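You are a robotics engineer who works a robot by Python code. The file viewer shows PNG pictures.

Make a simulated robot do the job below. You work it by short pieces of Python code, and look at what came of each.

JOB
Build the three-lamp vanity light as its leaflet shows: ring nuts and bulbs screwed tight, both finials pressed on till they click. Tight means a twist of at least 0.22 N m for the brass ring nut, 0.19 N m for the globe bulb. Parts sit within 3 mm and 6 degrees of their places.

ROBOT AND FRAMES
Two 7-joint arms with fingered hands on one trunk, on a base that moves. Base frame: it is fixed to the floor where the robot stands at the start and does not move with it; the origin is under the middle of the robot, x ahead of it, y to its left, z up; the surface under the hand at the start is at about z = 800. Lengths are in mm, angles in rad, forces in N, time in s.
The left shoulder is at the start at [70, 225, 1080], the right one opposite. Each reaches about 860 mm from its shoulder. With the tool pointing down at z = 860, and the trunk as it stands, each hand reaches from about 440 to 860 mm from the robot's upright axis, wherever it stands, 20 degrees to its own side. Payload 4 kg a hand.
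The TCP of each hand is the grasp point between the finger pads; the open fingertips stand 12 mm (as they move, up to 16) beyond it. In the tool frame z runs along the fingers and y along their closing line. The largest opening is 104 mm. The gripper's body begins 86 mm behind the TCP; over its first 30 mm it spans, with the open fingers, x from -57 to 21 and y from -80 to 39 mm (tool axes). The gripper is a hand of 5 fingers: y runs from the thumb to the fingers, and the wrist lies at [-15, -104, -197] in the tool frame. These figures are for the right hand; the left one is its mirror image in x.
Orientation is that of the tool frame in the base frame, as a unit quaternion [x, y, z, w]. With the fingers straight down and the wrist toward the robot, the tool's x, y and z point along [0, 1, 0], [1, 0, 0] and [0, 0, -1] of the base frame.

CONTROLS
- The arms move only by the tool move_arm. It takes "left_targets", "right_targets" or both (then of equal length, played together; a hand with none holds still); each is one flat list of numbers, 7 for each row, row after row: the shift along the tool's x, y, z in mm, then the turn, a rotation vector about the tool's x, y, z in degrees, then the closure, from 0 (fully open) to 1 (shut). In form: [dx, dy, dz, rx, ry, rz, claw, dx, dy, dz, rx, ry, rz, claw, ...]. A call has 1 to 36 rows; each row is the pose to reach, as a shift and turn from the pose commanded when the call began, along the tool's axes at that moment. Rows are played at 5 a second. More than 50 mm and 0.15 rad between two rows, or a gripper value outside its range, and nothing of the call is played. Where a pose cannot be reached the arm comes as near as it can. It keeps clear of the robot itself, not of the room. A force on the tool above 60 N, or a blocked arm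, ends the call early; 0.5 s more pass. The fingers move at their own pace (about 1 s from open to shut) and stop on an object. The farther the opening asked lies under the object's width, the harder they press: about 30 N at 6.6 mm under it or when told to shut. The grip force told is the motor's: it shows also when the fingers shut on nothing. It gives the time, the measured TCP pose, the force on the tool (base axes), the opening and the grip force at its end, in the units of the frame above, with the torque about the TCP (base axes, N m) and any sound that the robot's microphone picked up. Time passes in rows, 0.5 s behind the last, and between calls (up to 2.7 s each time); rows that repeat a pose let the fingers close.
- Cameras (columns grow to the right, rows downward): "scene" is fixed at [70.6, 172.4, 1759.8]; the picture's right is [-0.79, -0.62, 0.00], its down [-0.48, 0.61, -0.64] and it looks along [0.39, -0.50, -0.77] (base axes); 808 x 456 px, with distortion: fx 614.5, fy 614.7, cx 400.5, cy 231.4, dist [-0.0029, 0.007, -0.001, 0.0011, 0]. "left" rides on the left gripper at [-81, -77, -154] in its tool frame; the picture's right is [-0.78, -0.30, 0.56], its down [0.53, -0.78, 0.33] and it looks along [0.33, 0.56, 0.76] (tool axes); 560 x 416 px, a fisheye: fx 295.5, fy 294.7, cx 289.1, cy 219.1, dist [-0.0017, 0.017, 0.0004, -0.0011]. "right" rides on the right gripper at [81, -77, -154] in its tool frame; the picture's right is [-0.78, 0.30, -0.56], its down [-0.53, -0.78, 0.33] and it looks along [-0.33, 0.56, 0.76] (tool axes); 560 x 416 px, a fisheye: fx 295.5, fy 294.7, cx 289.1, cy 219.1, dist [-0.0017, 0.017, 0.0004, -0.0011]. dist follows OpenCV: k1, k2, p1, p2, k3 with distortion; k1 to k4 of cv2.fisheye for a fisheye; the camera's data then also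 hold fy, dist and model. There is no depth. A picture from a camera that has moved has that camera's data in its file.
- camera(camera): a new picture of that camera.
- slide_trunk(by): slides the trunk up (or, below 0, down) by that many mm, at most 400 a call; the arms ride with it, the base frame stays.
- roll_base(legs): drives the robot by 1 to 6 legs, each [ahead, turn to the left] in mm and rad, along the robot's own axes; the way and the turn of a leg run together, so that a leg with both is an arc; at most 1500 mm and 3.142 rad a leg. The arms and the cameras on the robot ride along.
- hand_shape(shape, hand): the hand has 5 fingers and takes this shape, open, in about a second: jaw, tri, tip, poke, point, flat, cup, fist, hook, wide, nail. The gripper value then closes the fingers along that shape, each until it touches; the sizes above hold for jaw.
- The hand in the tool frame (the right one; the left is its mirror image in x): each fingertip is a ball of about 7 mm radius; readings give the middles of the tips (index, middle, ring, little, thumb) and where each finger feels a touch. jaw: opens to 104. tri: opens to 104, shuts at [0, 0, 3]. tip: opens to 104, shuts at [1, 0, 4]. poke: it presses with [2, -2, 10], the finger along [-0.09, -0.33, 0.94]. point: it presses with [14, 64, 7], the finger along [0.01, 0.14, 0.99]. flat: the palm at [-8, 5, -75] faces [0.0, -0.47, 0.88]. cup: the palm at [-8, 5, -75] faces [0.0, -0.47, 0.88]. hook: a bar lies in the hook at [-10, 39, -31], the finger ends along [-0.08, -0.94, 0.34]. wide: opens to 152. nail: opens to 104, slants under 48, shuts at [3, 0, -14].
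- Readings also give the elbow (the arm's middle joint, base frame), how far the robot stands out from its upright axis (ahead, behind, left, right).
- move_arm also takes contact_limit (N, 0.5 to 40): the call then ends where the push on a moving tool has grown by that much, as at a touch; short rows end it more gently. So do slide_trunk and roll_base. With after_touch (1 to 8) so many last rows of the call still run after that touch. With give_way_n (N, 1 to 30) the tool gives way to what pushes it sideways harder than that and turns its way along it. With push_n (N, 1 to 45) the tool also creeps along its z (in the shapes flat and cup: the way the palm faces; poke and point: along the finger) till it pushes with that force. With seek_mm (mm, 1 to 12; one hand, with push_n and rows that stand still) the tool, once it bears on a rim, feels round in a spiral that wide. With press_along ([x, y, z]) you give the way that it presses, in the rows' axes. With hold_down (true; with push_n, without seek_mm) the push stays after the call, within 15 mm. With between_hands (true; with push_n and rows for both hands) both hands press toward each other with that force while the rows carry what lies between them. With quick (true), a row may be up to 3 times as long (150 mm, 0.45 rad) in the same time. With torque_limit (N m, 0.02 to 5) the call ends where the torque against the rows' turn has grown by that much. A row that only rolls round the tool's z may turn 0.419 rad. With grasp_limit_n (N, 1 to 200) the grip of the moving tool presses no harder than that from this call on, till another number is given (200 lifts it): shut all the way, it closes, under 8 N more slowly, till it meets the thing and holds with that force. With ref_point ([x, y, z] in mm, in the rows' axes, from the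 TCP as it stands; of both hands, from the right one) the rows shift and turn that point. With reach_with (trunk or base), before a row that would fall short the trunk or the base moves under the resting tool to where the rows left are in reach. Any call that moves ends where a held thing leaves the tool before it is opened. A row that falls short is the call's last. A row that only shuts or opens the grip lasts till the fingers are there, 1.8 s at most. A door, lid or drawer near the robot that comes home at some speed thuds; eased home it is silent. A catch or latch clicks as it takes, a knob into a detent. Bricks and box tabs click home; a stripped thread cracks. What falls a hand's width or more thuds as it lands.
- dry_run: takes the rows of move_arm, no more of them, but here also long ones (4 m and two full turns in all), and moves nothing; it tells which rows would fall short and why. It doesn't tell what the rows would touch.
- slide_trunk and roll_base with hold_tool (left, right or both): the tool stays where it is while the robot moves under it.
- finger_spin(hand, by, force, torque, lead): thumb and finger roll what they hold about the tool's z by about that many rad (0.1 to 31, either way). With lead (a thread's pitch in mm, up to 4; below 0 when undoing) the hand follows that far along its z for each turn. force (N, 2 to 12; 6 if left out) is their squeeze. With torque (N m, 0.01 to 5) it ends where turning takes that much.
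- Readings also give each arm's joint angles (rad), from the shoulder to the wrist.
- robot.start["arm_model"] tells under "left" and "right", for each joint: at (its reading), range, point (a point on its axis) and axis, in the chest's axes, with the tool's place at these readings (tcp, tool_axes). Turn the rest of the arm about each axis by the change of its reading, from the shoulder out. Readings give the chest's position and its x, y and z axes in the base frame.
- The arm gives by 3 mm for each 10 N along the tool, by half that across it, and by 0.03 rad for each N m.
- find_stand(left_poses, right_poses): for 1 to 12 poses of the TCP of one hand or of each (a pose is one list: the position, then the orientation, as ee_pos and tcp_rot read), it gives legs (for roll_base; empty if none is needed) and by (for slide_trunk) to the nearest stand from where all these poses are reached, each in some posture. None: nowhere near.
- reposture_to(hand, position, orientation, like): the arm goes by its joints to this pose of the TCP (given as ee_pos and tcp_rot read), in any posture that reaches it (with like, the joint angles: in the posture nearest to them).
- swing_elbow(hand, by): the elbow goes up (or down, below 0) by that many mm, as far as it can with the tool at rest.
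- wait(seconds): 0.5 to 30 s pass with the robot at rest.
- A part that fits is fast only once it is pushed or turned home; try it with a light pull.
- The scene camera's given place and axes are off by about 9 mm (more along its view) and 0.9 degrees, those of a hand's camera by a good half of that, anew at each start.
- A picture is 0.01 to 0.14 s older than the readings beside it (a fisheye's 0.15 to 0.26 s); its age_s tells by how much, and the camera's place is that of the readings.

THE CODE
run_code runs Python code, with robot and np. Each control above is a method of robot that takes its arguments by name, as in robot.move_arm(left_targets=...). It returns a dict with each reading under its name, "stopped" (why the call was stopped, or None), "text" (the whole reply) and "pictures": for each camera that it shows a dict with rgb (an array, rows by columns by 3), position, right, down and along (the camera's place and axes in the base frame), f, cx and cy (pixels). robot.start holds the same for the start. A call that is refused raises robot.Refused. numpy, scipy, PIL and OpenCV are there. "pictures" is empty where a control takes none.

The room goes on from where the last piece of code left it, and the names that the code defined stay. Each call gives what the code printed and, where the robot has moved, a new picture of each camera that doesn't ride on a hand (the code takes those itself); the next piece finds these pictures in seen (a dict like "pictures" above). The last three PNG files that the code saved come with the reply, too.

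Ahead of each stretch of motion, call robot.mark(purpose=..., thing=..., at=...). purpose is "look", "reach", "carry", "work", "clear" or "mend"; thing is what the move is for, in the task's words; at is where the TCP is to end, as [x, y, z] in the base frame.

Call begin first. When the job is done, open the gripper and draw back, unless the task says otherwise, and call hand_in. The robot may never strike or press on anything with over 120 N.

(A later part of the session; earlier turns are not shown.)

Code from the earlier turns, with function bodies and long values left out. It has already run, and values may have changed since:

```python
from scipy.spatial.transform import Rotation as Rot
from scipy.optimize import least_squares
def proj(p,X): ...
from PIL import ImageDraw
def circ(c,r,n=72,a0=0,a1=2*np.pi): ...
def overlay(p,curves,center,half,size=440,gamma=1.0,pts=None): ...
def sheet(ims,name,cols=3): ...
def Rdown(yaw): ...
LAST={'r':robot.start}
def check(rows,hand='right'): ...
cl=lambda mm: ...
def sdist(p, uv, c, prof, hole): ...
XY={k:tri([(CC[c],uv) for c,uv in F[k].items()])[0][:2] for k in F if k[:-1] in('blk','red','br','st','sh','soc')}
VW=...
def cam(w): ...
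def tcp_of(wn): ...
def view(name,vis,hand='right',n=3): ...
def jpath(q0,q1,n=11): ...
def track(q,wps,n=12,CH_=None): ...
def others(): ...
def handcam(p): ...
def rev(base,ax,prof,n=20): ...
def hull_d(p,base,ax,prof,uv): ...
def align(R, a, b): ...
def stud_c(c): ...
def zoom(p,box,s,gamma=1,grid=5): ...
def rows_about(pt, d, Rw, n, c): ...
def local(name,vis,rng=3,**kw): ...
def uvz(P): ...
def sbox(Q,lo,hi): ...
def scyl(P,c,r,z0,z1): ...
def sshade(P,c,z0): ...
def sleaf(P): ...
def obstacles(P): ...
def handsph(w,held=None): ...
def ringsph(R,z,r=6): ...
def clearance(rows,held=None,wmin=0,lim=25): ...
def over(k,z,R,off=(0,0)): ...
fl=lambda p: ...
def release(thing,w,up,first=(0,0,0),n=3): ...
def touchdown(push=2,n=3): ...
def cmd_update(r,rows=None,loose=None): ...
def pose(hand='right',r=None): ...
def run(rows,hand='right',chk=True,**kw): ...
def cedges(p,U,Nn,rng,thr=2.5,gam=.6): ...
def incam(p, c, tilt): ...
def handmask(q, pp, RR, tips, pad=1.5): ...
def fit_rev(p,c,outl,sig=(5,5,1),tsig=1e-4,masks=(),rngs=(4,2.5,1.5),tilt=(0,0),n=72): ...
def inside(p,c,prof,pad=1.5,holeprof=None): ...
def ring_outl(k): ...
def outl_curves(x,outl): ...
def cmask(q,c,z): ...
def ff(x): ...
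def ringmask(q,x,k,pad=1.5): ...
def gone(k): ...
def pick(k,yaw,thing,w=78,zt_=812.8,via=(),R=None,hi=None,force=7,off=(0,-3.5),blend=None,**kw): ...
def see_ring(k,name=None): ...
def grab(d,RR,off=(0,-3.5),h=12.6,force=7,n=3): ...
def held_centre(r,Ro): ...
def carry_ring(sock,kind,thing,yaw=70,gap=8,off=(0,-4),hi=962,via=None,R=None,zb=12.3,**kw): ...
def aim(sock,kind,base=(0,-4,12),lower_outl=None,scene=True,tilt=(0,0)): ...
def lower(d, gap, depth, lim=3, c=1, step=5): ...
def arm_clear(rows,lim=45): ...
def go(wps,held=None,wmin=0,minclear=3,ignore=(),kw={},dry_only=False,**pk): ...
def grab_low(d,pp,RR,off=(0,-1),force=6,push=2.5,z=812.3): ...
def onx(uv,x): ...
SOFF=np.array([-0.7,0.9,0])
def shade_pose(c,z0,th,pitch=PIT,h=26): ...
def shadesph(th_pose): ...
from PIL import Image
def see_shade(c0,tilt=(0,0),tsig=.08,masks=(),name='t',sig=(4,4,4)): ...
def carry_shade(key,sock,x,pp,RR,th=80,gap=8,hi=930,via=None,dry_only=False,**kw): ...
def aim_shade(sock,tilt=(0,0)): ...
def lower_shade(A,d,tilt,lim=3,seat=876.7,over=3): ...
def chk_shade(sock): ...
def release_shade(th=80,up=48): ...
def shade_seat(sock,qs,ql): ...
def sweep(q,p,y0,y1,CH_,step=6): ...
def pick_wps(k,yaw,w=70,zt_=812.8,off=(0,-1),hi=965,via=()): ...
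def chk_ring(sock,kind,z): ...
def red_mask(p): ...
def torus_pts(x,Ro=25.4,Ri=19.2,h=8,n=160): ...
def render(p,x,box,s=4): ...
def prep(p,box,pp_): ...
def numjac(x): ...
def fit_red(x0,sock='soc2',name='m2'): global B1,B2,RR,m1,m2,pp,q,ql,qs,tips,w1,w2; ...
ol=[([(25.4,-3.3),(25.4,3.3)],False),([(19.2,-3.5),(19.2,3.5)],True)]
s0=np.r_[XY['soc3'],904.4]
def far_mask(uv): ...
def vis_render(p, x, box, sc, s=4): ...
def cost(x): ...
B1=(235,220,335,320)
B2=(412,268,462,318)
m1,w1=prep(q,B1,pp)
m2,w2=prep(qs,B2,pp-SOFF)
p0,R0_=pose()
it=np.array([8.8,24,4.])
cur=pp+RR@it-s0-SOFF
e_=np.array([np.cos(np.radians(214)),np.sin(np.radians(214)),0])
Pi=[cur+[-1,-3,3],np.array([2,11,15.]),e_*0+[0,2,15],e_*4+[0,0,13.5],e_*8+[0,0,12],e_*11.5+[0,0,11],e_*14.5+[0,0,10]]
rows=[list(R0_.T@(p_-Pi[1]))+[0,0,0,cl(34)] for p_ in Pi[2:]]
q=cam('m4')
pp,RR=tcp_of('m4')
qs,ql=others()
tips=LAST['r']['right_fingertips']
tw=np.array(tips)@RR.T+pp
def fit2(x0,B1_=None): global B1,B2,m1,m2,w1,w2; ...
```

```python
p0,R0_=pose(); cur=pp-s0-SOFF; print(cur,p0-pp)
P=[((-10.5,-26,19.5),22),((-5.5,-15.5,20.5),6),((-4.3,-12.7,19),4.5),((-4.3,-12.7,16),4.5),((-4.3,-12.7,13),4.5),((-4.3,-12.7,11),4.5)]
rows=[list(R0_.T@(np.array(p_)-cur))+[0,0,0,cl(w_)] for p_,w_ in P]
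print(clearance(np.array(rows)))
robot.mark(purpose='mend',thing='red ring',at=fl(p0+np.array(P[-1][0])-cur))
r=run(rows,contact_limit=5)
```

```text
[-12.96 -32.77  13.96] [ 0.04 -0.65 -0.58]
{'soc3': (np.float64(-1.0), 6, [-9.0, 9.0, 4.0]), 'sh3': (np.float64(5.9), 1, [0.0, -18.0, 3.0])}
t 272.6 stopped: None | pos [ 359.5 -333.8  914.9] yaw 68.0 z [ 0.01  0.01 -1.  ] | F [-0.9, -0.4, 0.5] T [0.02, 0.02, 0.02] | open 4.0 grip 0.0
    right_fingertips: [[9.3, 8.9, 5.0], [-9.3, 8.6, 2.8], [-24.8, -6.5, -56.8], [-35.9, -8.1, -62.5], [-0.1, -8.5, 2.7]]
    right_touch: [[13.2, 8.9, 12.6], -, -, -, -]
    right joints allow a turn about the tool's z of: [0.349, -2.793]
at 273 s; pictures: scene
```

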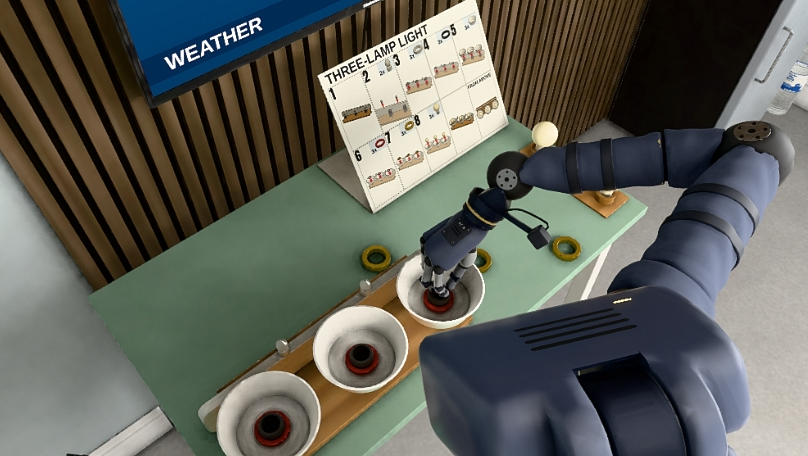

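```python
view('m4',[]); q=cam('m4'); pp,RR=tcp_of('m4'); qs,ql=others()
sheet([overlay(q,[circ(s0+SOFF,17),circ(s0+SOFF,13.3),circ(s0+SOFF+[0,0,-15.5],25.4)],s0,65,700,gamma=.6),overlay(qs,[circ(s0,17),circ(s0+[0,0,-15.5],25.4),circ(s0+[0,0,19.3],73.2)],s0,55,700,gamma=.6)],'m9.png',2)
```

```text
at 273 s; pictures: m9.png
```

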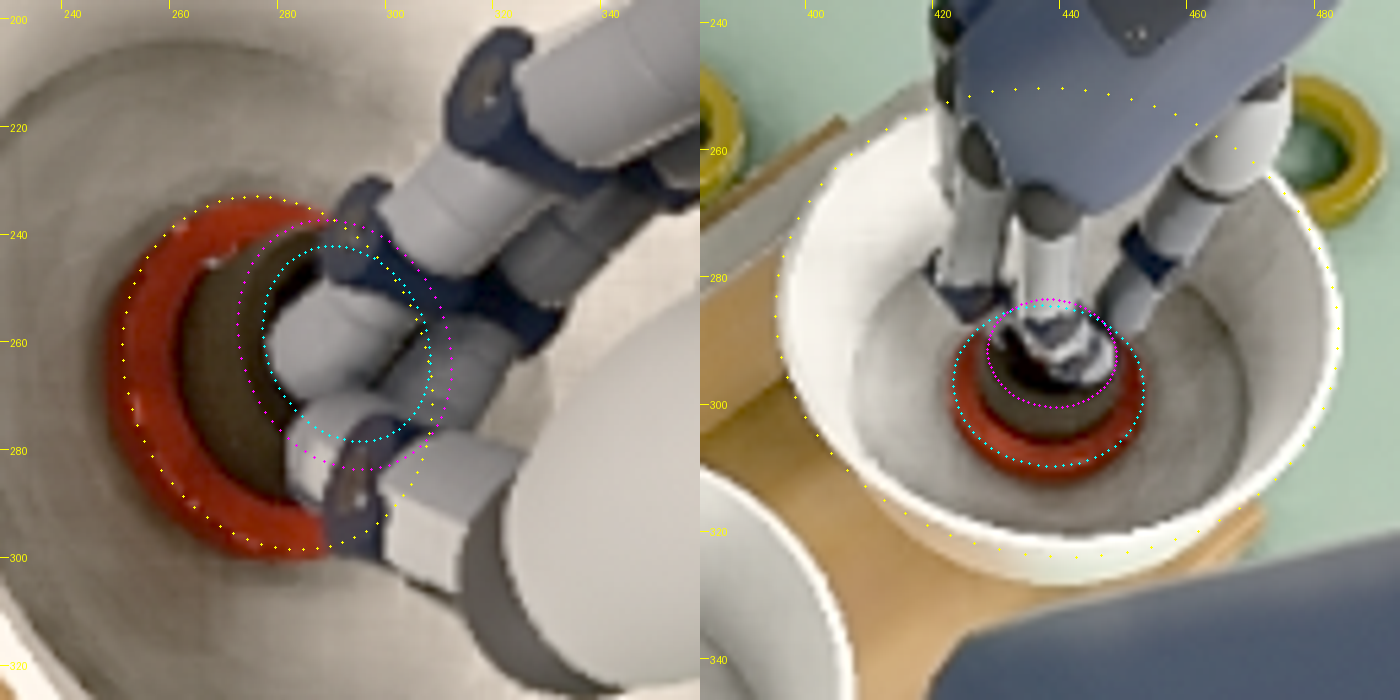

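```python
gone('red3')
CH=np.array(LAST['r']['chest position']); q0=np.array(LAST['r']['right_joint angles']); print(q0,CH)
p0,R0_=pose()
q1=track(q0,[(np.r_[p0[:2],965],70),(np.r_[XY['br2'],960],115),(np.r_[XY['br2'],813],115),(np.r_[XY['br2'],965],125),(np.r_[XY['soc3'],965],190),(np.r_[XY['soc3'],910],190)])
for o_ in sweep(q1,np.r_[XY['soc3'],905],190,20,CH,step=5)[::3]: print(o_[0],o_[1],o_[2].round(),o_[3].round())
```

```text
[ 0.48  1.73 -0.83  2.13  2.12 -0.77 -1.07] [   1.2    0.4 1183.7]
True [ 359. -334.  965.] [ 0.54  1.77 -0.73  2.15  2.18 -0.91 -1.02] elbow [  57. -551. 1236.] wrist [ 337. -437. 1162.]
True [ 383. -483.  960.] [ 0.71  1.38 -0.62  1.44  2.02 -1.9  -1.9 ] elbow [ 132. -546. 1138.] wrist [ 441. -571. 1157.]
True [ 383. -483.  813.] [ 0.52  1.25 -0.73  1.29  1.91 -1.66 -2.12] elbow [ 143. -533. 1090.] wrist [ 441. -571. 1010.]
True [ 383. -483.  965.] [ 0.91  1.36 -0.82  1.43  2.   -1.98 -2.03] elbow [ 145. -544. 1143.] wrist [ 455. -560. 1162.]
True [ 363. -322.  965.] [ 1.63  1.08 -1.71  1.93  1.98 -1.98 -2.4 ] elbow [ 243. -506. 1191.] wrist [ 463. -289. 1162.]
True [ 363. -322.  910.] [ 1.53  1.06 -1.76  1.9   1.88 -1.87 -2.45] elbow [ 248. -503. 1173.] wrist [ 463. -289. 1107.]
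190.0 [ 1.52  1.06 -1.77  1.9   1.87 -1.86 -2.45] [ 249. -503. 1171.] [ 463. -289. 1102.]
175.0 [ 1.51  1.1  -1.75  1.85  1.96 -1.79 -2.29] [ 236. -510. 1171.] [ 469. -316. 1102.]
160.0 [ 1.5   1.16 -1.74  1.83  2.03 -1.7  -2.13] [ 220. -519. 1171.] [ 467. -343. 1102.]
145.0 [ 1.49  1.23 -1.73  1.84  2.09 -1.6  -1.97] [ 200. -529. 1171.] [ 458. -370. 1102.]
130.0 [ 1.49  1.3  -1.73  1.86  2.13 -1.47 -1.81] [ 176. -537. 1172.] [ 442. -392. 1102.]
115.0 [ 1.48  1.39 -1.73  1.9   2.14 -1.34 -1.64] [ 151. -545. 1174.] [ 421. -410. 1102.]
100.0 [ 1.48  1.47 -1.73  1.96  2.13 -1.19 -1.45] [ 123. -551. 1176.] [ 396. -422. 1102.]
85.0 [ 1.47  1.55 -1.74  2.04  2.07 -1.03 -1.23] [  96. -554. 1178.] [ 369. -427. 1102.]
70.0 [ 1.46  1.63 -1.75  2.13  1.96 -0.88 -0.96] [  70. -555. 1181.] [ 342. -425. 1102.]
55.0 [ 1.44  1.69 -1.75  2.22  1.76 -0.75 -0.61] [  49. -554. 1183.] [ 316. -416. 1102.]
40.0 [ 1.42  1.74 -1.75  2.31  1.46 -0.67 -0.15] [  35. -553. 1186.] [ 293. -400. 1102.]
25.0 [ 1.42  1.75 -1.78  2.4   1.09 -0.7   0.37] [  31. -552. 1186.] [ 275. -380. 1102.]
at 273 s; pictures: none, as the robot has not moved
```

```python
p0,R0_=pose()
r=pick('br2',100,'brass ring nut',w=74,off=(0,-2),hi=958,via=[(np.r_[p0[:2],968],Rdown(72),cl(12))],blend=[28,55,0],ignore=('soc3',))
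```

```text
10 rows; clearance {'soc3': (4.5, 1, [-9.0, 10.0, 4.0]), 'sh3': (24.3, 7, [-9.0, 52.0, -20.0])} arm {} elbow to [ 124. -543. 1114.] [ 0.48  1.35 -0.77  1.35  2.06 -1.46 -1.95]
t 275.0 stopped: None | pos [ 382.6 -481.1  815.5] yaw 100.1 z [-0.  0. -1.] | F [-0.3, -0.7, 0.1] T [-0.01, -0.03, 0.02] | open 74.8 grip 0.0
    right_fingertips: [[9.2, 44.0, 3.4], [-9.0, 43.5, 4.1], [-24.7, -6.1, -56.1], [-36.0, -8.2, -62.3], [0.1, -44.4, 2.8]]
    right joints allow a turn about the tool's z of: [2.094, -1.571]
   q [0.464, 1.34, -0.756, 1.353, 2.053, -1.461, -1.946] elbow [118.3, -542.4, 1111.8]
at 275 s; pictures: scene
```

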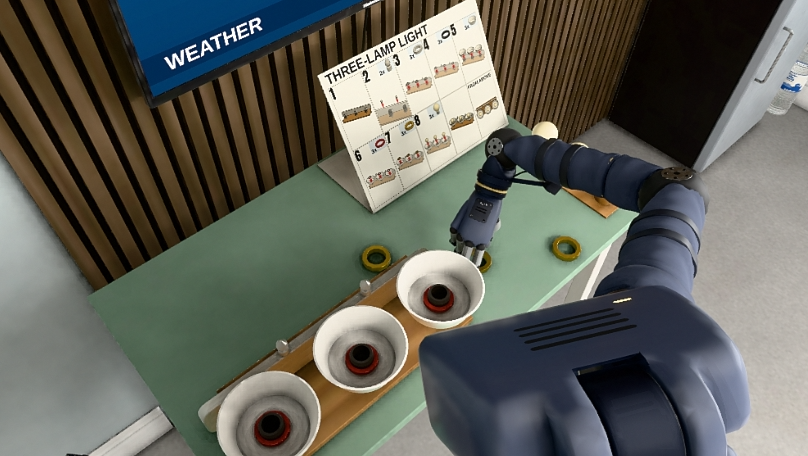

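```python
d,pp,RR=see_ring('br2')
im0=Image.open('a.png').copy()
qs,ql=others(); ims=[im0]
for sock in ('soc3',):
    ol_=[([(25.4,.7),(25.4,7.3)],False)]
    x_,E_,m_=fit_rev(qs,np.r_[XY[sock],881],ol_,sig=(.3,.3,5),tsig=.03,masks=[inside(qs,np.r_[XY[sock],0],[(18.5,904.4),(18.5,889)],pad=1)],rngs=(2.5,1.5)); print(sock,x_[:3],np.degrees(x_[3:]),m_)
    ims.append(overlay(qs,outl_curves(x_,ol_),x_[:3],55,600,gamma=.7))
sheet(ims,'m7.png',3)
```

```text
ring at [ 382.64 -483.81  799.45] map [ 382.95 -483.01] in tool [ 0.06 -2.9  16.86] res 0.26 tcp [ 382.21 -480.98  816.31]
soc3 [ 363.19 -321.82  878.95] [-0.9  -0.58] 0.2429889931066066
at 275 s; pictures: a.png, m7.png
```

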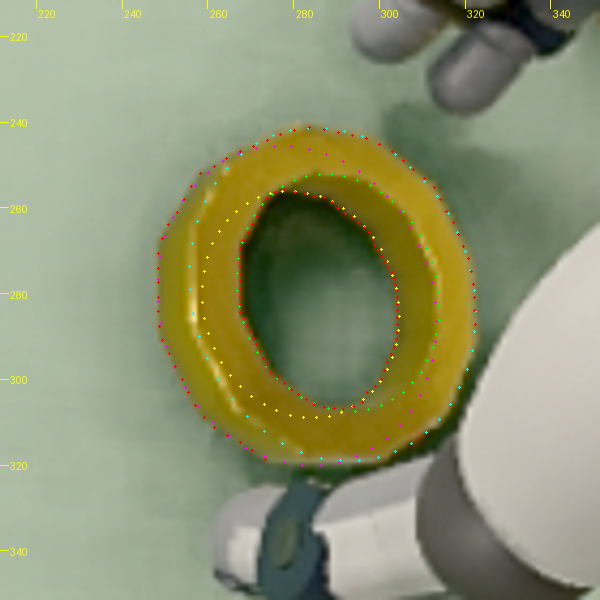

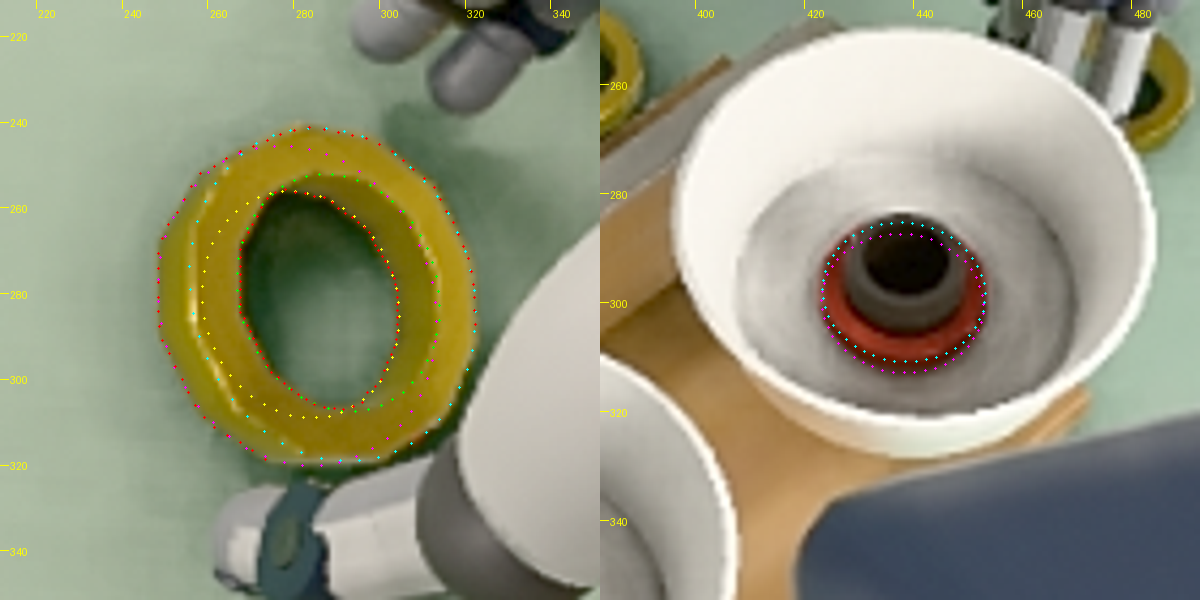

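```python
d[2]=-16.0
r=grab(d,RR,off=(0,-1.5),h=12.6,force=7)
rows=carry_ring('soc3','br','brass ring nut',yaw=170,off=(0,-1.5),zb=12,hi=958,gap=6,dry_only=True)
```

```text
t 277.5 stopped: None | pos [ 384.3 -481.3  812.2] yaw 100.2 z [-0.  0. -1.] | F [0.0, 1.0, 0.9] T [0.02, 0.03, -0.01] | open 48.0 grip 7.0
    right_fingertips: [[9.2, 28.7, 3.8], [-9.1, 30.2, 3.1], [-25.5, -6.9, -61.3], [-35.0, -9.0, -67.2], [-0.1, -34.5, 3.1]]
    right_touch: [[7.0, 25.3, 4.1], [-8.2, 25.5, 3.4], -, -, [-1.4, -29.0, 3.6]]
    right joints allow a turn about the tool's z of: [2.094, -1.571]
15 rows; clearance {'sh3': (20.0, 15, [-9.0, 44.0, -20.0]), 'soc3': (4.9, 15, [10.0, -18.0, 7.0])} arm {} elbow to [ 221. -514. 1131.] [ 1.2   1.13 -1.31  1.87  1.93 -1.93 -2.15]
(True, 'every row is in reach')
at 277 s; pictures: scene
```

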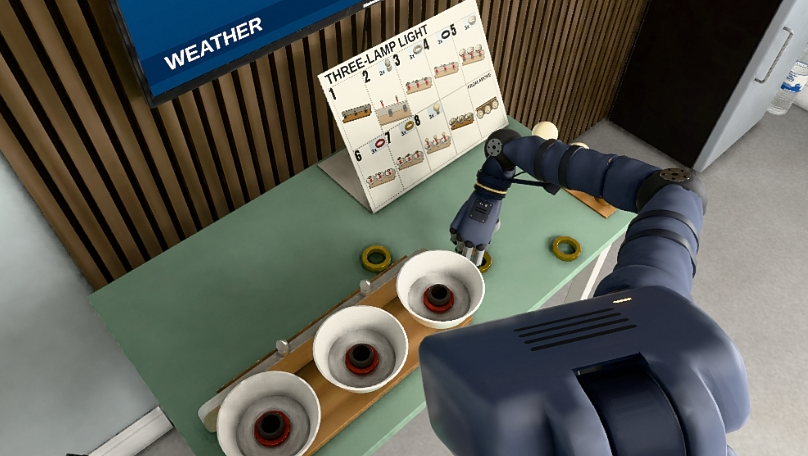

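```python
r=carry_ring('soc3','br','brass ring nut',yaw=172,off=(0,-2.5),zb=12,hi=958,gap=6)
```

```text
15 rows; clearance {'sh3': (19.3, 15, [-9.0, 44.0, -20.0]), 'soc3': (4.9, 15, [-0.0, -21.0, 7.0])} arm {} elbow to [ 223. -514. 1135.] [ 1.23  1.13 -1.35  1.88  1.92 -1.93 -2.18]
t 280.9 stopped: None | pos [ 360.7 -320.2  922. ] yaw 172.0 z [ 0.  0. -1.] | F [0.4, 0.2, -0.6] T [0.0, 0.01, 0.0] | open 48.2 grip 6.9
    right_fingertips: [[9.2, 28.7, 3.8], [-9.1, 30.2, 3.1], [-25.1, -4.0, -66.4], [-36.8, -6.4, -71.2], [-0.7, -34.8, 3.0]]
    right_touch: [[6.9, 24.4, 4.6], [-7.9, 24.9, 4.2], -, -, [-0.5, -28.5, 3.8]]
    right joints allow a turn about the tool's z of: [2.793, -1.047]
   q [1.204, 1.119, -1.318, 1.871, 1.916, -1.943, -2.175] elbow [220.5, -517.0, 1133.6]
at 281 s; pictures: scene
```

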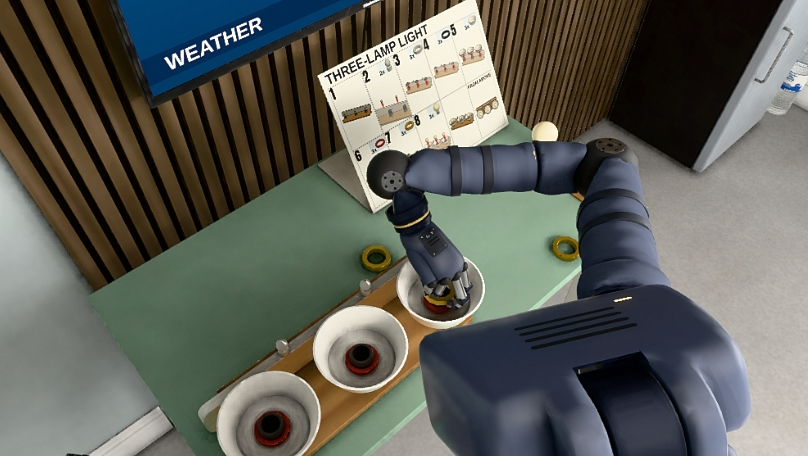

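```python
A=aim('soc3','br',base=(0,-2.5,11.5),lower_outl=889)
```

```text
tcp [ 359.83 -320.16  922.17] ring [ 362.44 -321.81  912.01] tilt [-1.62 -0.69] res 0.22 in tool [ 1.28 -2.83 10.16]
  socket-ring by tube [ 2.4  -0.74] along -2.0 across -1.5 res 0.33 n 40
  socket-ring by hole [ 2.79 -1.15] along -2.5 across -1.6 res 0.16 n 32
  socket-ring by map [0.09 0.86] along 0.7 across -0.6 res 0.00 n 0
  socket-ring by scene [-2.26 -1.15] along 0.4 across 2.5 res 0.48 n 88
at 281 s; pictures: a.png
```

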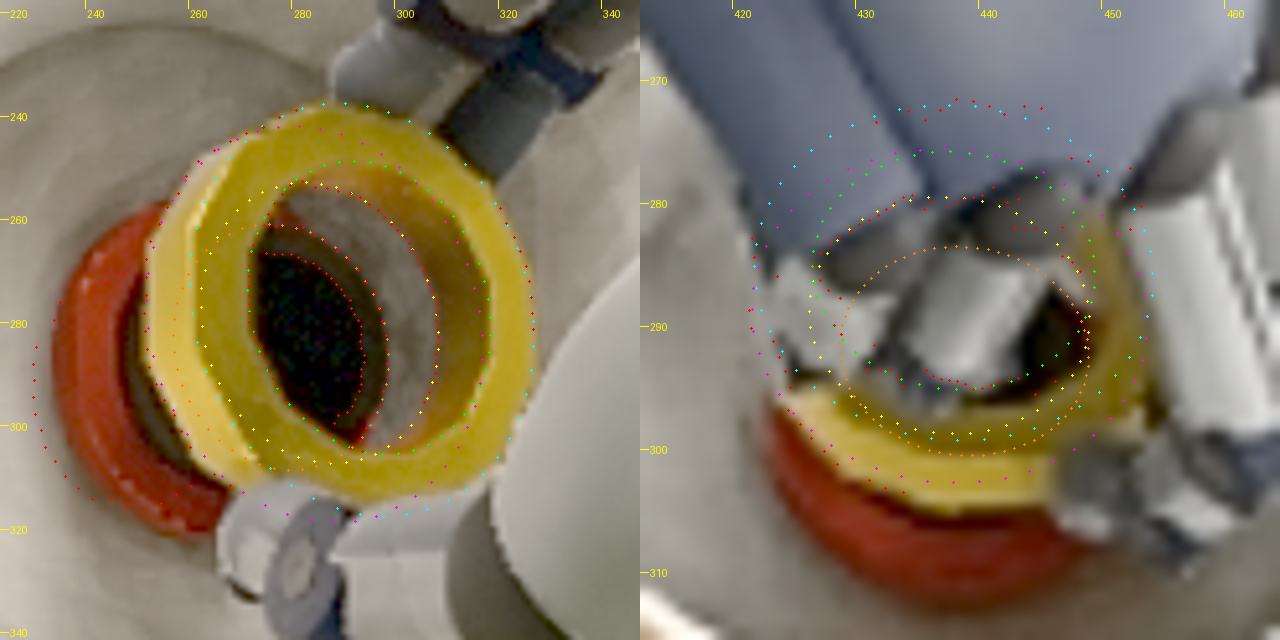

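```python
robot.mark(purpose='carry',thing='brass ring nut',at=fl(np.r_[XY['soc3'],910]))
r=lower((3.0,-1.5),5.5,21,lim=3,step=3)
```

```text
t 282.9 stopped: stopped in row 7 (right hand): the force on the tool changed by as much as was asked; the commanded pose now lies on the row's line, as far along as the tool got | pos [ 360.8 -321.6  912. ] yaw 171.8 z [ 0.  0. -1.] | F [-1.3, 0.0, 0.7] T [0.03, -0.03, 0.02] | open 48.1 grip 7.0
    right_fingertips: [[8.8, 30.4, 3.5], [-9.1, 30.2, 3.1], [-25.1, -4.0, -66.4], [-36.8, -6.4, -71.2], [-0.3, -33.2, 3.5]]
    right_touch: [[6.2, 24.5, 4.0], [-8.2, 24.8, 4.1], -, -, [-0.7, -29.2, 3.1]]
    right joints allow a turn about the tool's z of: [2.793, -1.047]
    stopped in row 7 (right hand): the force on the tool changed by as much as was asked; the commanded pose now lies on the row's line, as far along as the tool got
at 283 s; pictures: scene
```

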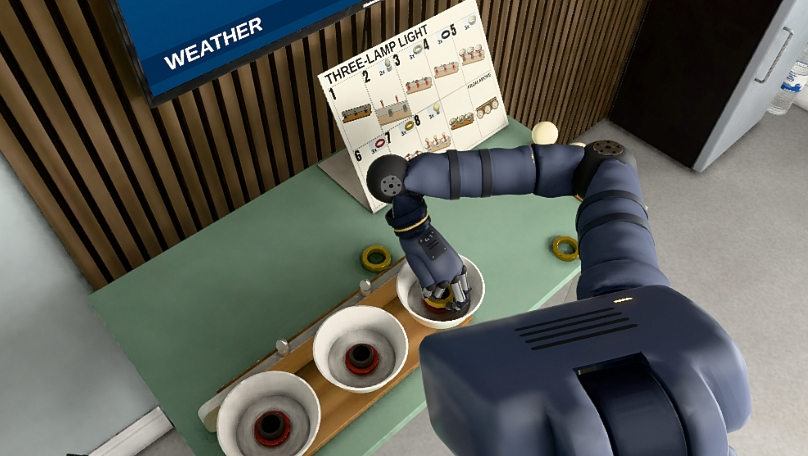

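```python
def see_nut(sock,zb,name='a.png',kind='br'):
    view('t',[]); q=cam('t'); pp,RR=tcp_of('t'); del VW['t']; tips=LAST['r']['right_fingertips']
    hm=handmask(q,pp,RR,tips); s0=np.r_[XY[sock],0]+SOFF
    ol=[([(27.1,.7),(27.1,11.5)],False),([(19,11.9)],False)]
    x,E,m_=fit_rev(q,np.r_[s0[:2],zb],ol,sig=(3,3,2),tsig=.03,masks=[hm],rngs=(5,3,2,1.5),n=100)
    hid=lambda uv: sdist(incam(q,x[:3],x[3:]),uv,np.zeros(3),[(19,11.9)],False)>-1.5
    xh,Eh,mh=fit_rev(q,np.r_[x[:2],0],[([(13.3,904.4)],False)],sig=(2,2,.01),masks=[hm]+([hid] if x[2]>893 else []),rngs=(3,2,1.5))
    a=pp[:2]-q['position'][:2]; a/=np.linalg.norm(a); b=np.array([-a[1],a[0]]); dd=xh[:2]-x[:2]
    tanv=np.linalg.norm(x[:2]-q['position'][:2])/(q['position'][2]-x[2]-12)
    print('nut',x[:3],'tilt',np.degrees(x[3:]),'res %.2f'%m_,'| bore',xh[:2],'res %.2f'%mh,'along %.1f across %.1f'%(dd@a,dd@b),'-> bottom if concentric %.1f'%(x[2]-dd@a/tanv),'| tcp',pp,'axis in tool',(RR.T@(np.r_[xh[:2],pp[2]]-pp))[:2])
    overlay(q,outl_curves(x,ol)+[circ(xh[:3]+[0,0,904.4],13.3)],x[:3]+[0,0,6],60,720,gamma=.55,pts=np.vstack([E,Eh])).save(name)
    return x,xh,pp,RR
x,xh,pp,RR=see_nut('soc3',900)
```

```text
nut [ 363.86 -322.43  902.29] tilt [-2.09 -0.95] res 0.23 | bore [ 362.46 -320.56] res 0.13 along 2.3 across 0.1 -> bottom if concentric 899.2 | tcp [ 361.3  -320.96  912.17] axis in tool [-0.56 -1.09]
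at 283 s; pictures: a.png
```

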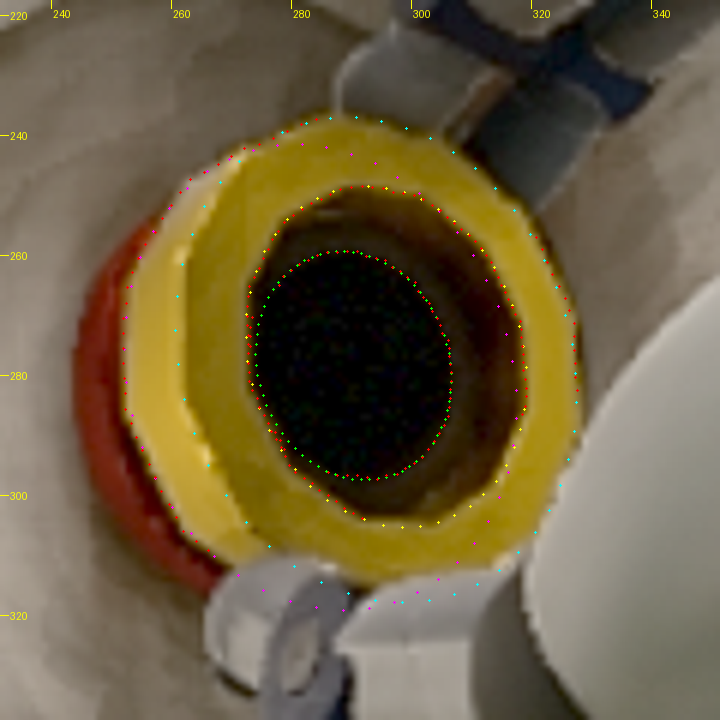

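```python
def roll_rows(angs,ax,dz=None,c=1):
    # roll about the vertical line through the tool point ax (x,y)
    out=[]; a0=np.array([ax[0],ax[1],0.])
    for i,a_ in enumerate(angs):
        t=a0-Rot.from_euler('z',a_,degrees=True).apply(a0)
        out.append([t[0],t[1],0 if dz is None else dz[i],0,0,a_,c if np.isscalar(c) else c[i]])
    return out
def ramp(total,step,e=(2,2)):
    for N in range(1,40):
        k=np.arange(N)+.5; pr=np.minimum(1,np.minimum((k+.3)/e[0],(N-k+.3)/e[1]))
        if pr.sum()*step>=abs(total): break
    return np.cumsum(pr)/pr.sum()*total
robot.mark(purpose='work',thing='brass ring nut',at=fl(pose()[0]-[0,0,1]))
rows=roll_rows(ramp(128,13),(-.4,-1.5)); print(len(rows),check(np.array(rows)))
try:
    r=run(rows,push_n=3,torque_limit=0.2)
except robot.Refused as e_: print('refused',e_)
print(r['right_joint angles'],r['right_elbow'])
```

```text
12 (True, 'every row is in reach')
t 285.6 stopped: None | pos [ 363.5 -320.   910.3] yaw 43.9 z [ 0.  0. -1.] | F [-0.8, 1.0, 2.7] T [-0.02, 0.02, 0.05] | open 48.1 grip 7.5
    right_fingertips: [[8.8, 28.9, 3.7], [-9.1, 30.2, 3.1], [-25.1, -4.0, -66.4], [-36.8, -6.4, -71.2], [-0.3, -33.2, 3.5]]
    right_touch: [[7.0, 25.4, 4.5], [-7.8, 25.5, 4.1], -, -, [0.4, -29.4, 3.4]]
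    right joints allow a turn about the tool's z of: [0.698, -3.316]
[0.888, 1.731, -1.25, 2.29, 1.585, -0.604, -0.279] [49.1, -556.9, 1212.2]
at 286 s; pictures: scene
```

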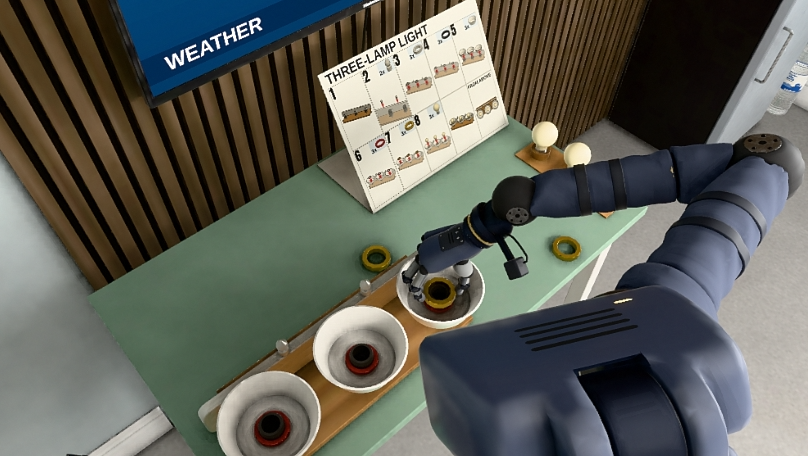

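```python
x,xh,pp,RR=see_nut('soc3',898); print(pose()[0])
```

```text
nut [ 360.92 -321.61  900.88] tilt [-0.77  2.09] res 0.22 | bore [ 363.29 -321.32] res 0.17 along 2.4 across 0.4 -> bottom if concentric 897.7 | tcp [ 363.72 -320.    910.67] axis in tool [-0.65 -1.22]
[ 364.89 -320.4   909.49]
at 286 s; pictures: a.png
```

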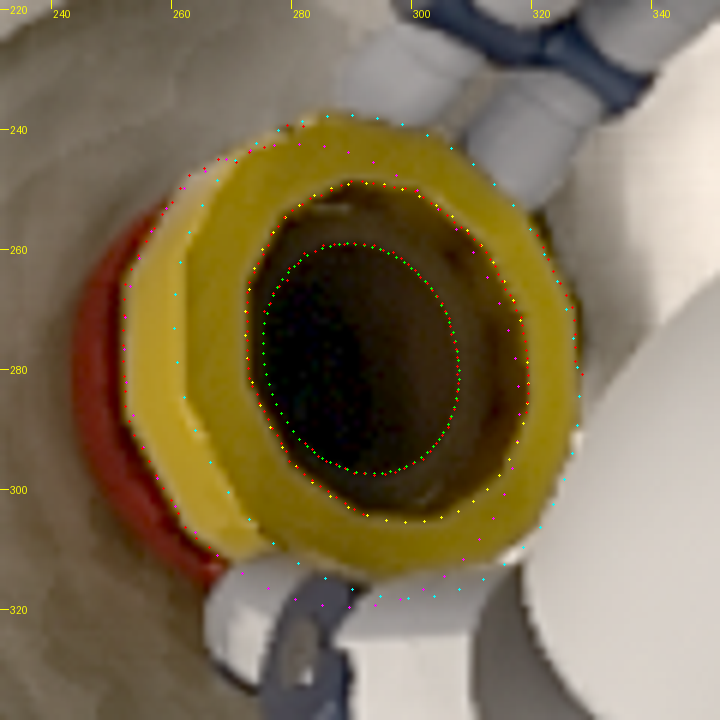

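```python
def yaw_now():
    R=pose()[1]; y=np.degrees(np.arctan2(R[1,1],R[0,1])); return y if y>-120 else y+360
def stroke_rows(y1,y2,ax,pitch,dz0=0,wopen=64,back=23,fwd=19,shift=(0,0)):
    y0=yaw_now(); a1=-ramp(y1-y0,back,(1.5,1.5)); a2=a1[-1]+ramp(y1-y2,fwd,(2,2))
    angs=np.r_[0,a1,a1[-1],a2]
    dz=np.r_[dz0*.5,np.full(len(a1)+1,dz0),dz0+(a2-a1[-1])/360*pitch]
    c=[cl(wopen)]*(1+len(a1))+[1]*(1+len(a2))
    rows=np.array(roll_rows(angs,ax,dz,c)); rows[:,:2]+=np.array(shift)
    return rows
STK=[]
def stroke(y1,y2,ax,pitch=2.5,tl=.15,grip=8,**kw):
    rows=stroke_rows(y1,y2,ax,pitch,**kw)
    r=run(rows,torque_limit=tl,grasp_limit_n=grip); print('  ',len(rows),'rows q',r['right_joint angles'],'elbow',r['right_elbow'])
    STK.append((y1,yaw_now(),r['right_ee_pos'][2],r['right_wrist_torque'][2],r['right_force'])); return r
rows=stroke_rows(192,40,(-.4,-1.5),2.5); print(len(rows),check(rows),clearance(rows,wmin=48),arm_clear(rows))
```

```text
20 (True, 'every row is in reach') {'soc3': (np.float64(1.8), 20, [0.0, -31.0, 3.0]), 'sh3': (np.float64(9.5), 1, [-9.0, 48.0, -20.0])} ({}, array([ 1.15,  1.72, -1.5 ,  2.31,  1.46, -0.63, -0.13]), array([  42.4 , -554.49, 1199.64]))
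at 286 s; pictures: scene
```

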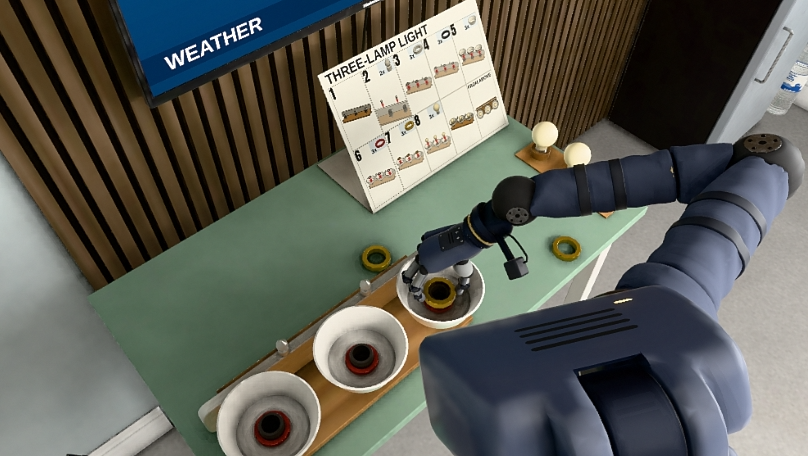

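```python
robot.mark(purpose='work',thing='brass ring nut',at=fl(np.r_[XY['soc3'],901]))
try: r=stroke(192,40,(-.4,-1.5))
except robot.Refused as e_: print('refused',e_)
```

```text
t 291.8 stopped: None | pos [ 364.2 -320.6  907.3] yaw 40.2 z [ 0.01 -0.   -1.  ] | F [-1.2, 0.3, 0.6] T [-0.02, 0.01, 0.04] | open 47.7 grip 7.5
    right_fingertips: [[9.2, 30.3, 3.8], [-8.0, 30.0, 4.3], [-24.7, -4.7, -64.4], [-36.9, -6.2, -70.3], [1.1, -33.7, 3.7]]
    right_touch: [[5.6, 24.4, 3.5], [-8.1, 24.9, 3.3], -, -, [0.9, -28.0, 3.0]]
    right joints allow a turn about the tool's z of: [0.524, -3.491]
   20 rows q [1.157, 1.73, -1.501, 2.32, 1.459, -0.637, -0.129] elbow [42.8, -554.6, 1195.7]
at 292 s; pictures: scene
```

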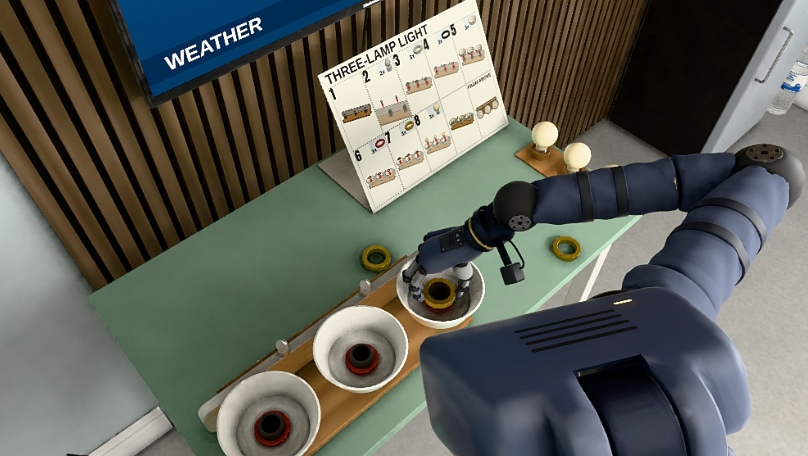

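```python
x,xh,pp,RR=see_nut('soc3',897); print(pose()[0])
```

```text
nut [ 361.57 -321.09  898.34] tilt [-0.43  1.84] res 0.23 | bore [ 362.96 -320.9 ] res 0.12 along 1.4 across 0.4 -> bottom if concentric 896.5 | tcp [ 363.94 -319.87  907.22] axis in tool [-0.16 -1.41]
[ 364.86 -320.48  907.84]
at 292 s; pictures: a.png
```

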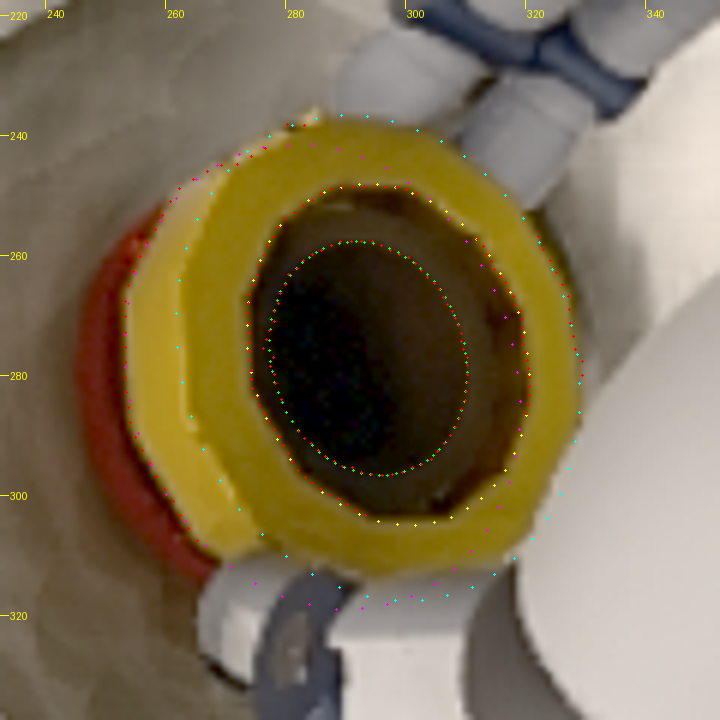

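```python
for i in range(4):
    r=stroke(200,36,(-.3,-1.5),pitch=2.8)
    x,xh,pp,RR=see_nut('soc3',pp[2]-12)
    if r['stopped'] or 'out of reach' in r['text']: break
```

```text
t 298.5 stopped: None | pos [ 364.3 -322.4  907. ] yaw 36.0 z [ 0.  0. -1.] | F [-1.2, 2.5, -0.1] T [0.01, 0.04, 0.01] | open 46.9 grip 8.1
    right_fingertips: [[8.8, 29.6, 4.2], [-8.8, 29.2, 3.9], [-24.9, -4.2, -65.1], [-37.4, -5.2, -70.7], [-0.1, -35.0, 3.0]]
    right_touch: [[6.9, 24.1, 4.4], [-7.9, 24.5, 4.4], -, -, [-0.7, -29.8, 2.6]]
    right joints allow a turn about the tool's z of: [0.524, -3.491]
   21 rows q [1.365, 1.738, -1.705, 2.339, 1.36, -0.654, -0.003] elbow [33.5, -556.4, 1190.7]
nut [ 361.83 -321.64  896.93] tilt [-0.45  1.18] res 0.24 | bore [ 363.02 -321.48] res 0.16 along 1.1 across 0.4 -> bottom if concentric 895.4 | tcp [ 364.28 -320.39  907.25] axis in tool [-0.15 -1.66]
t 305.4 stopped: None | pos [ 365.2 -321.3  904.7] yaw 36.1 z [ 0.01 -0.   -1.  ] | F [-0.6, -1.6, 0.7] T [-0.02, 0.04, 0.02] | open 47.5 grip 7.7
    right_fingertips: [[9.2, 29.9, 3.6], [-9.4, 29.8, 4.2], [-25.6, -3.7, -65.8], [-37.0, -4.8, -69.4], [-0.9, -34.3, 2.6]]
    right_touch: [[8.5, 24.9, 3.7], [-6.8, 24.9, 3.4], -, -, [0.1, -28.8, 3.4]]
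    right joints allow a turn about the tool's z of: [0.524, -3.491]
   22 rows q [1.326, 1.737, -1.667, 2.342, 1.351, -0.653, 0.005] elbow [35.4, -552.7, 1189.6]
nut [ 363.16 -321.59  894.87] tilt [-0.33  1.06] res 0.20 | bore [ 363.86 -321.52] res 0.09 along 0.7 across 0.2 -> bottom if concentric 894.0 | tcp [ 365.44 -320.59  905.07] axis in tool [ 0.18 -1.82]
t 312.4 stopped: None | pos [ 363.9 -320.7  904.3] yaw 36.1 z [ 0. -0. -1.] | F [-1.8, -0.5, 0.8] T [-0.01, 0.02, 0.03] | open 46.9 grip 8.6
    right_fingertips: [[7.9, 29.2, 3.1], [-8.2, 30.0, 4.2], [-25.6, -3.7, -65.8], [-37.1, -5.1, -71.6], [1.4, -33.8, 2.5]]
    right_touch: [[6.4, 24.2, 4.7], [-7.7, 25.1, 3.7], -, -, [-0.1, -29.0, 2.8]]
    right joints allow a turn about the tool's z of: [0.524, -3.491]
   22 rows q [1.344, 1.733, -1.696, 2.339, 1.34, -0.649, 0.009] elbow [37.9, -554.2, 1186.6]
nut [ 362.41 -321.18  893.42] tilt [-0.17  0.69] res 0.23 | bore [ 362.97 -321.14] res 0.11 along 0.5 across 0.1 -> bottom if concentric 892.7 | tcp [ 364.19 -319.72  904.25] axis in tool [-0.43 -1.82]
t 318.9 stopped: None | pos [ 362.7 -320.   903.4] yaw 36.0 z [ 0.   -0.01 -1.  ] | F [-2.2, 0.6, -0.4] T [0.04, -0.02, 0.04] | open 46.9 grip 7.7
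    right_fingertips: [[10.1, 29.0, 3.3], [-9.1, 30.3, 4.4], [-25.6, -3.7, -65.8], [-37.1, -5.1, -71.6], [-0.6, -34.1, 3.2]]
    right_touch: [[8.2, 24.2, 4.4], [-7.3, 25.4, 4.7], -, -, [-2.3, -29.3, 2.9]]
    right joints allow a turn about the tool's z of: [0.524, -3.491]
   22 rows q [1.286, 1.731, -1.641, 2.34, 1.339, -0.644, 0.017] elbow [36.6, -553.3, 1191.3]
nut [ 361.95 -321.15  892.71] tilt [-0.   0.9] res 0.21 | bore [ 362.93 -321.33] res 0.10 along 1.0 across 0.0 -> bottom if concentric 891.4 | tcp [ 363.64 -319.66  903.53] axis in tool [-0.94 -1.56]
at 319 s; pictures: scene, a.png
```

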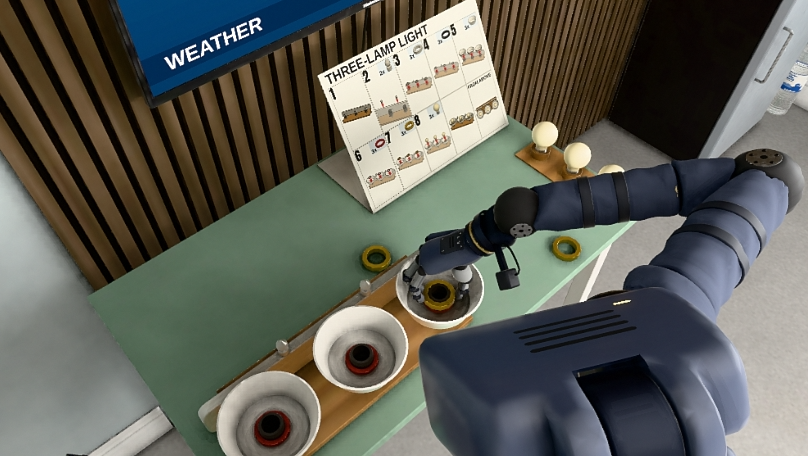

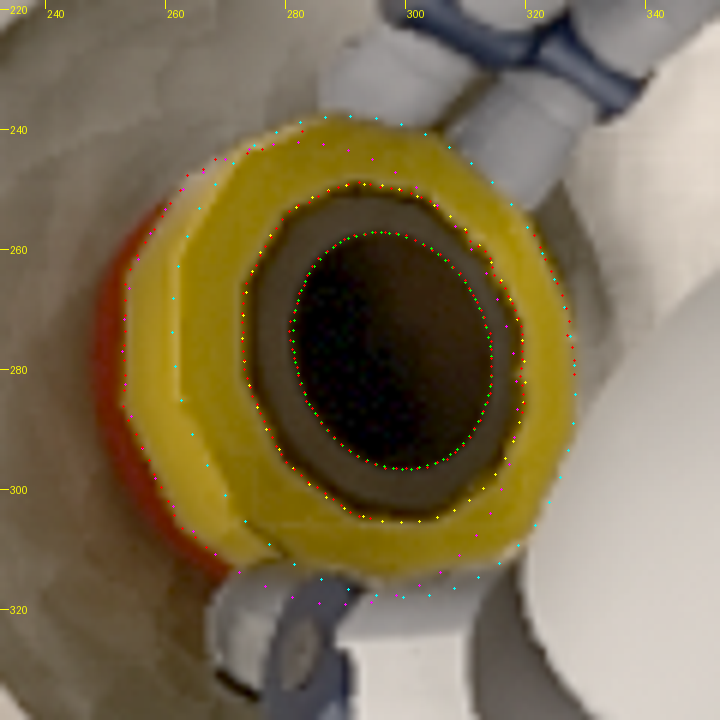

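```python
view('n3',[]); q=cam('n3'); pp,RR=tcp_of('n3')
hm=handmask(q,pp,RR,LAST['r']['right_fingertips'])
rm_=red_mask(q); cs=np.r_[xh[:2],0]
im=zoom(q,(238,240,285,325),12,gamma=.6); dr=ImageDraw.Draw(im)
for z,col in ((878,(0,255,255)),(881,(0,255,0)),(884,(255,0,255))):
    for u_ in proj(q,circ(cs+[0,0,z],25.5,90)):
        X,Y=(u_[0]+.5-238)*12,(u_[1]+.5-240)*12; dr.ellipse([X-1.5,Y-1.5,X+1.5,Y+1.5],fill=col)
for u_ in proj(q,circ(cs+[0,0,892],27.1,90)):
    X,Y=(u_[0]+.5-238)*12,(u_[1]+.5-240)*12; dr.ellipse([X-1.5,Y-1.5,X+1.5,Y+1.5],fill=(255,255,255))
im.save('a.png')
```

```text
at 319 s; pictures: a.png
```

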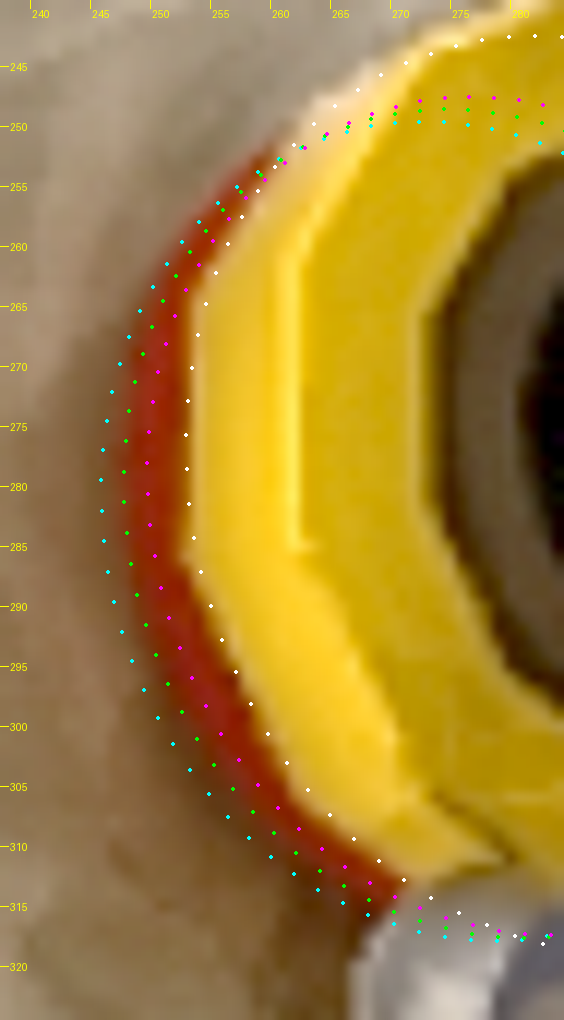

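```python
for fw in (19,9,9):
    r=stroke(200,36,(-.3,-1.6),pitch=2.8,fwd=fw,tl=.13)
    x,xh,pp,RR=see_nut('soc3',pp[2]-12)
    if r['stopped'] or 'out of reach' in r['text'] or abs(r['right_wrist_torque'][2])>.1: break
```

```text
t 325.6 stopped: None | pos [ 364.9 -321.1  900.6] yaw 35.8 z [-0.   -0.01 -1.  ] | F [-1.7, 0.0, 0.7] T [0.0, 0.0, 0.03] | open 47.5 grip 8.5
    right_fingertips: [[8.7, 29.3, 4.8], [-9.6, 28.5, 3.0], [-24.9, -5.1, -65.1], [-37.2, -5.5, -69.9], [-0.1, -33.4, 3.3]]
    right_touch: [[8.8, 23.7, 3.7], [-6.0, 24.3, 3.0], -, -, [1.7, -29.1, 3.4]]
    right joints allow a turn about the tool's z of: [0.524, -3.491]
   22 rows q [1.257, 1.728, -1.616, 2.335, 1.335, -0.637, 0.023] elbow [39.1, -552.9, 1190.4]
nut [ 362.55 -321.44  890.97] tilt [-0.48  0.79] res 0.20 | bore [ 363.18 -321.4 ] res 0.09 along 0.6 across 0.2 -> bottom if concentric 890.2 | tcp [ 364.91 -320.81  901.07] axis in tool [ 0.53 -1.75]
t 331.4 stopped: stopped in row 17 (right hand): the torque grew by the amount asked; the commanded pose is now the measured one | pos [ 363.3 -320.   901.8] yaw 171.6 z [-0.   -0.01 -1.  ] | F [-2.9, 3.5, 1.1] T [0.02, 0.01, -0.08] | open 47.5 grip 8.0
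    right_fingertips: [[8.9, 31.4, 3.7], [-9.1, 29.7, 4.7], [-24.9, -5.1, -65.1], [-37.0, -5.5, -69.7], [2.1, -34.0, 2.8]]
    right_touch: [[9.6, 25.8, 4.5], [-7.2, 25.1, 3.6], -, -, [2.4, -27.4, 3.2]]
    right joints allow a turn about the tool's z of: [2.793, -1.047]
    stopped in row 17 (right hand): the torque grew by the amount asked; the commanded pose is now the measured one
   31 rows q [1.443, 1.115, -1.684, 1.847, 1.95, -1.784, -2.243] elbow [234.4, -510.0, 1163.9]
nut [ 365.06 -320.92  891.31] tilt [-0.77 -0.43] res 0.21 | bore [ 364.64 -320.05] res 0.12 along 1.0 across -0.2 -> bottom if concentric 890.0 | tcp [ 363.13 -319.97  901.86] axis in tool [-0.15 -1.5 ]
at 331 s; pictures: scene, a.png
```

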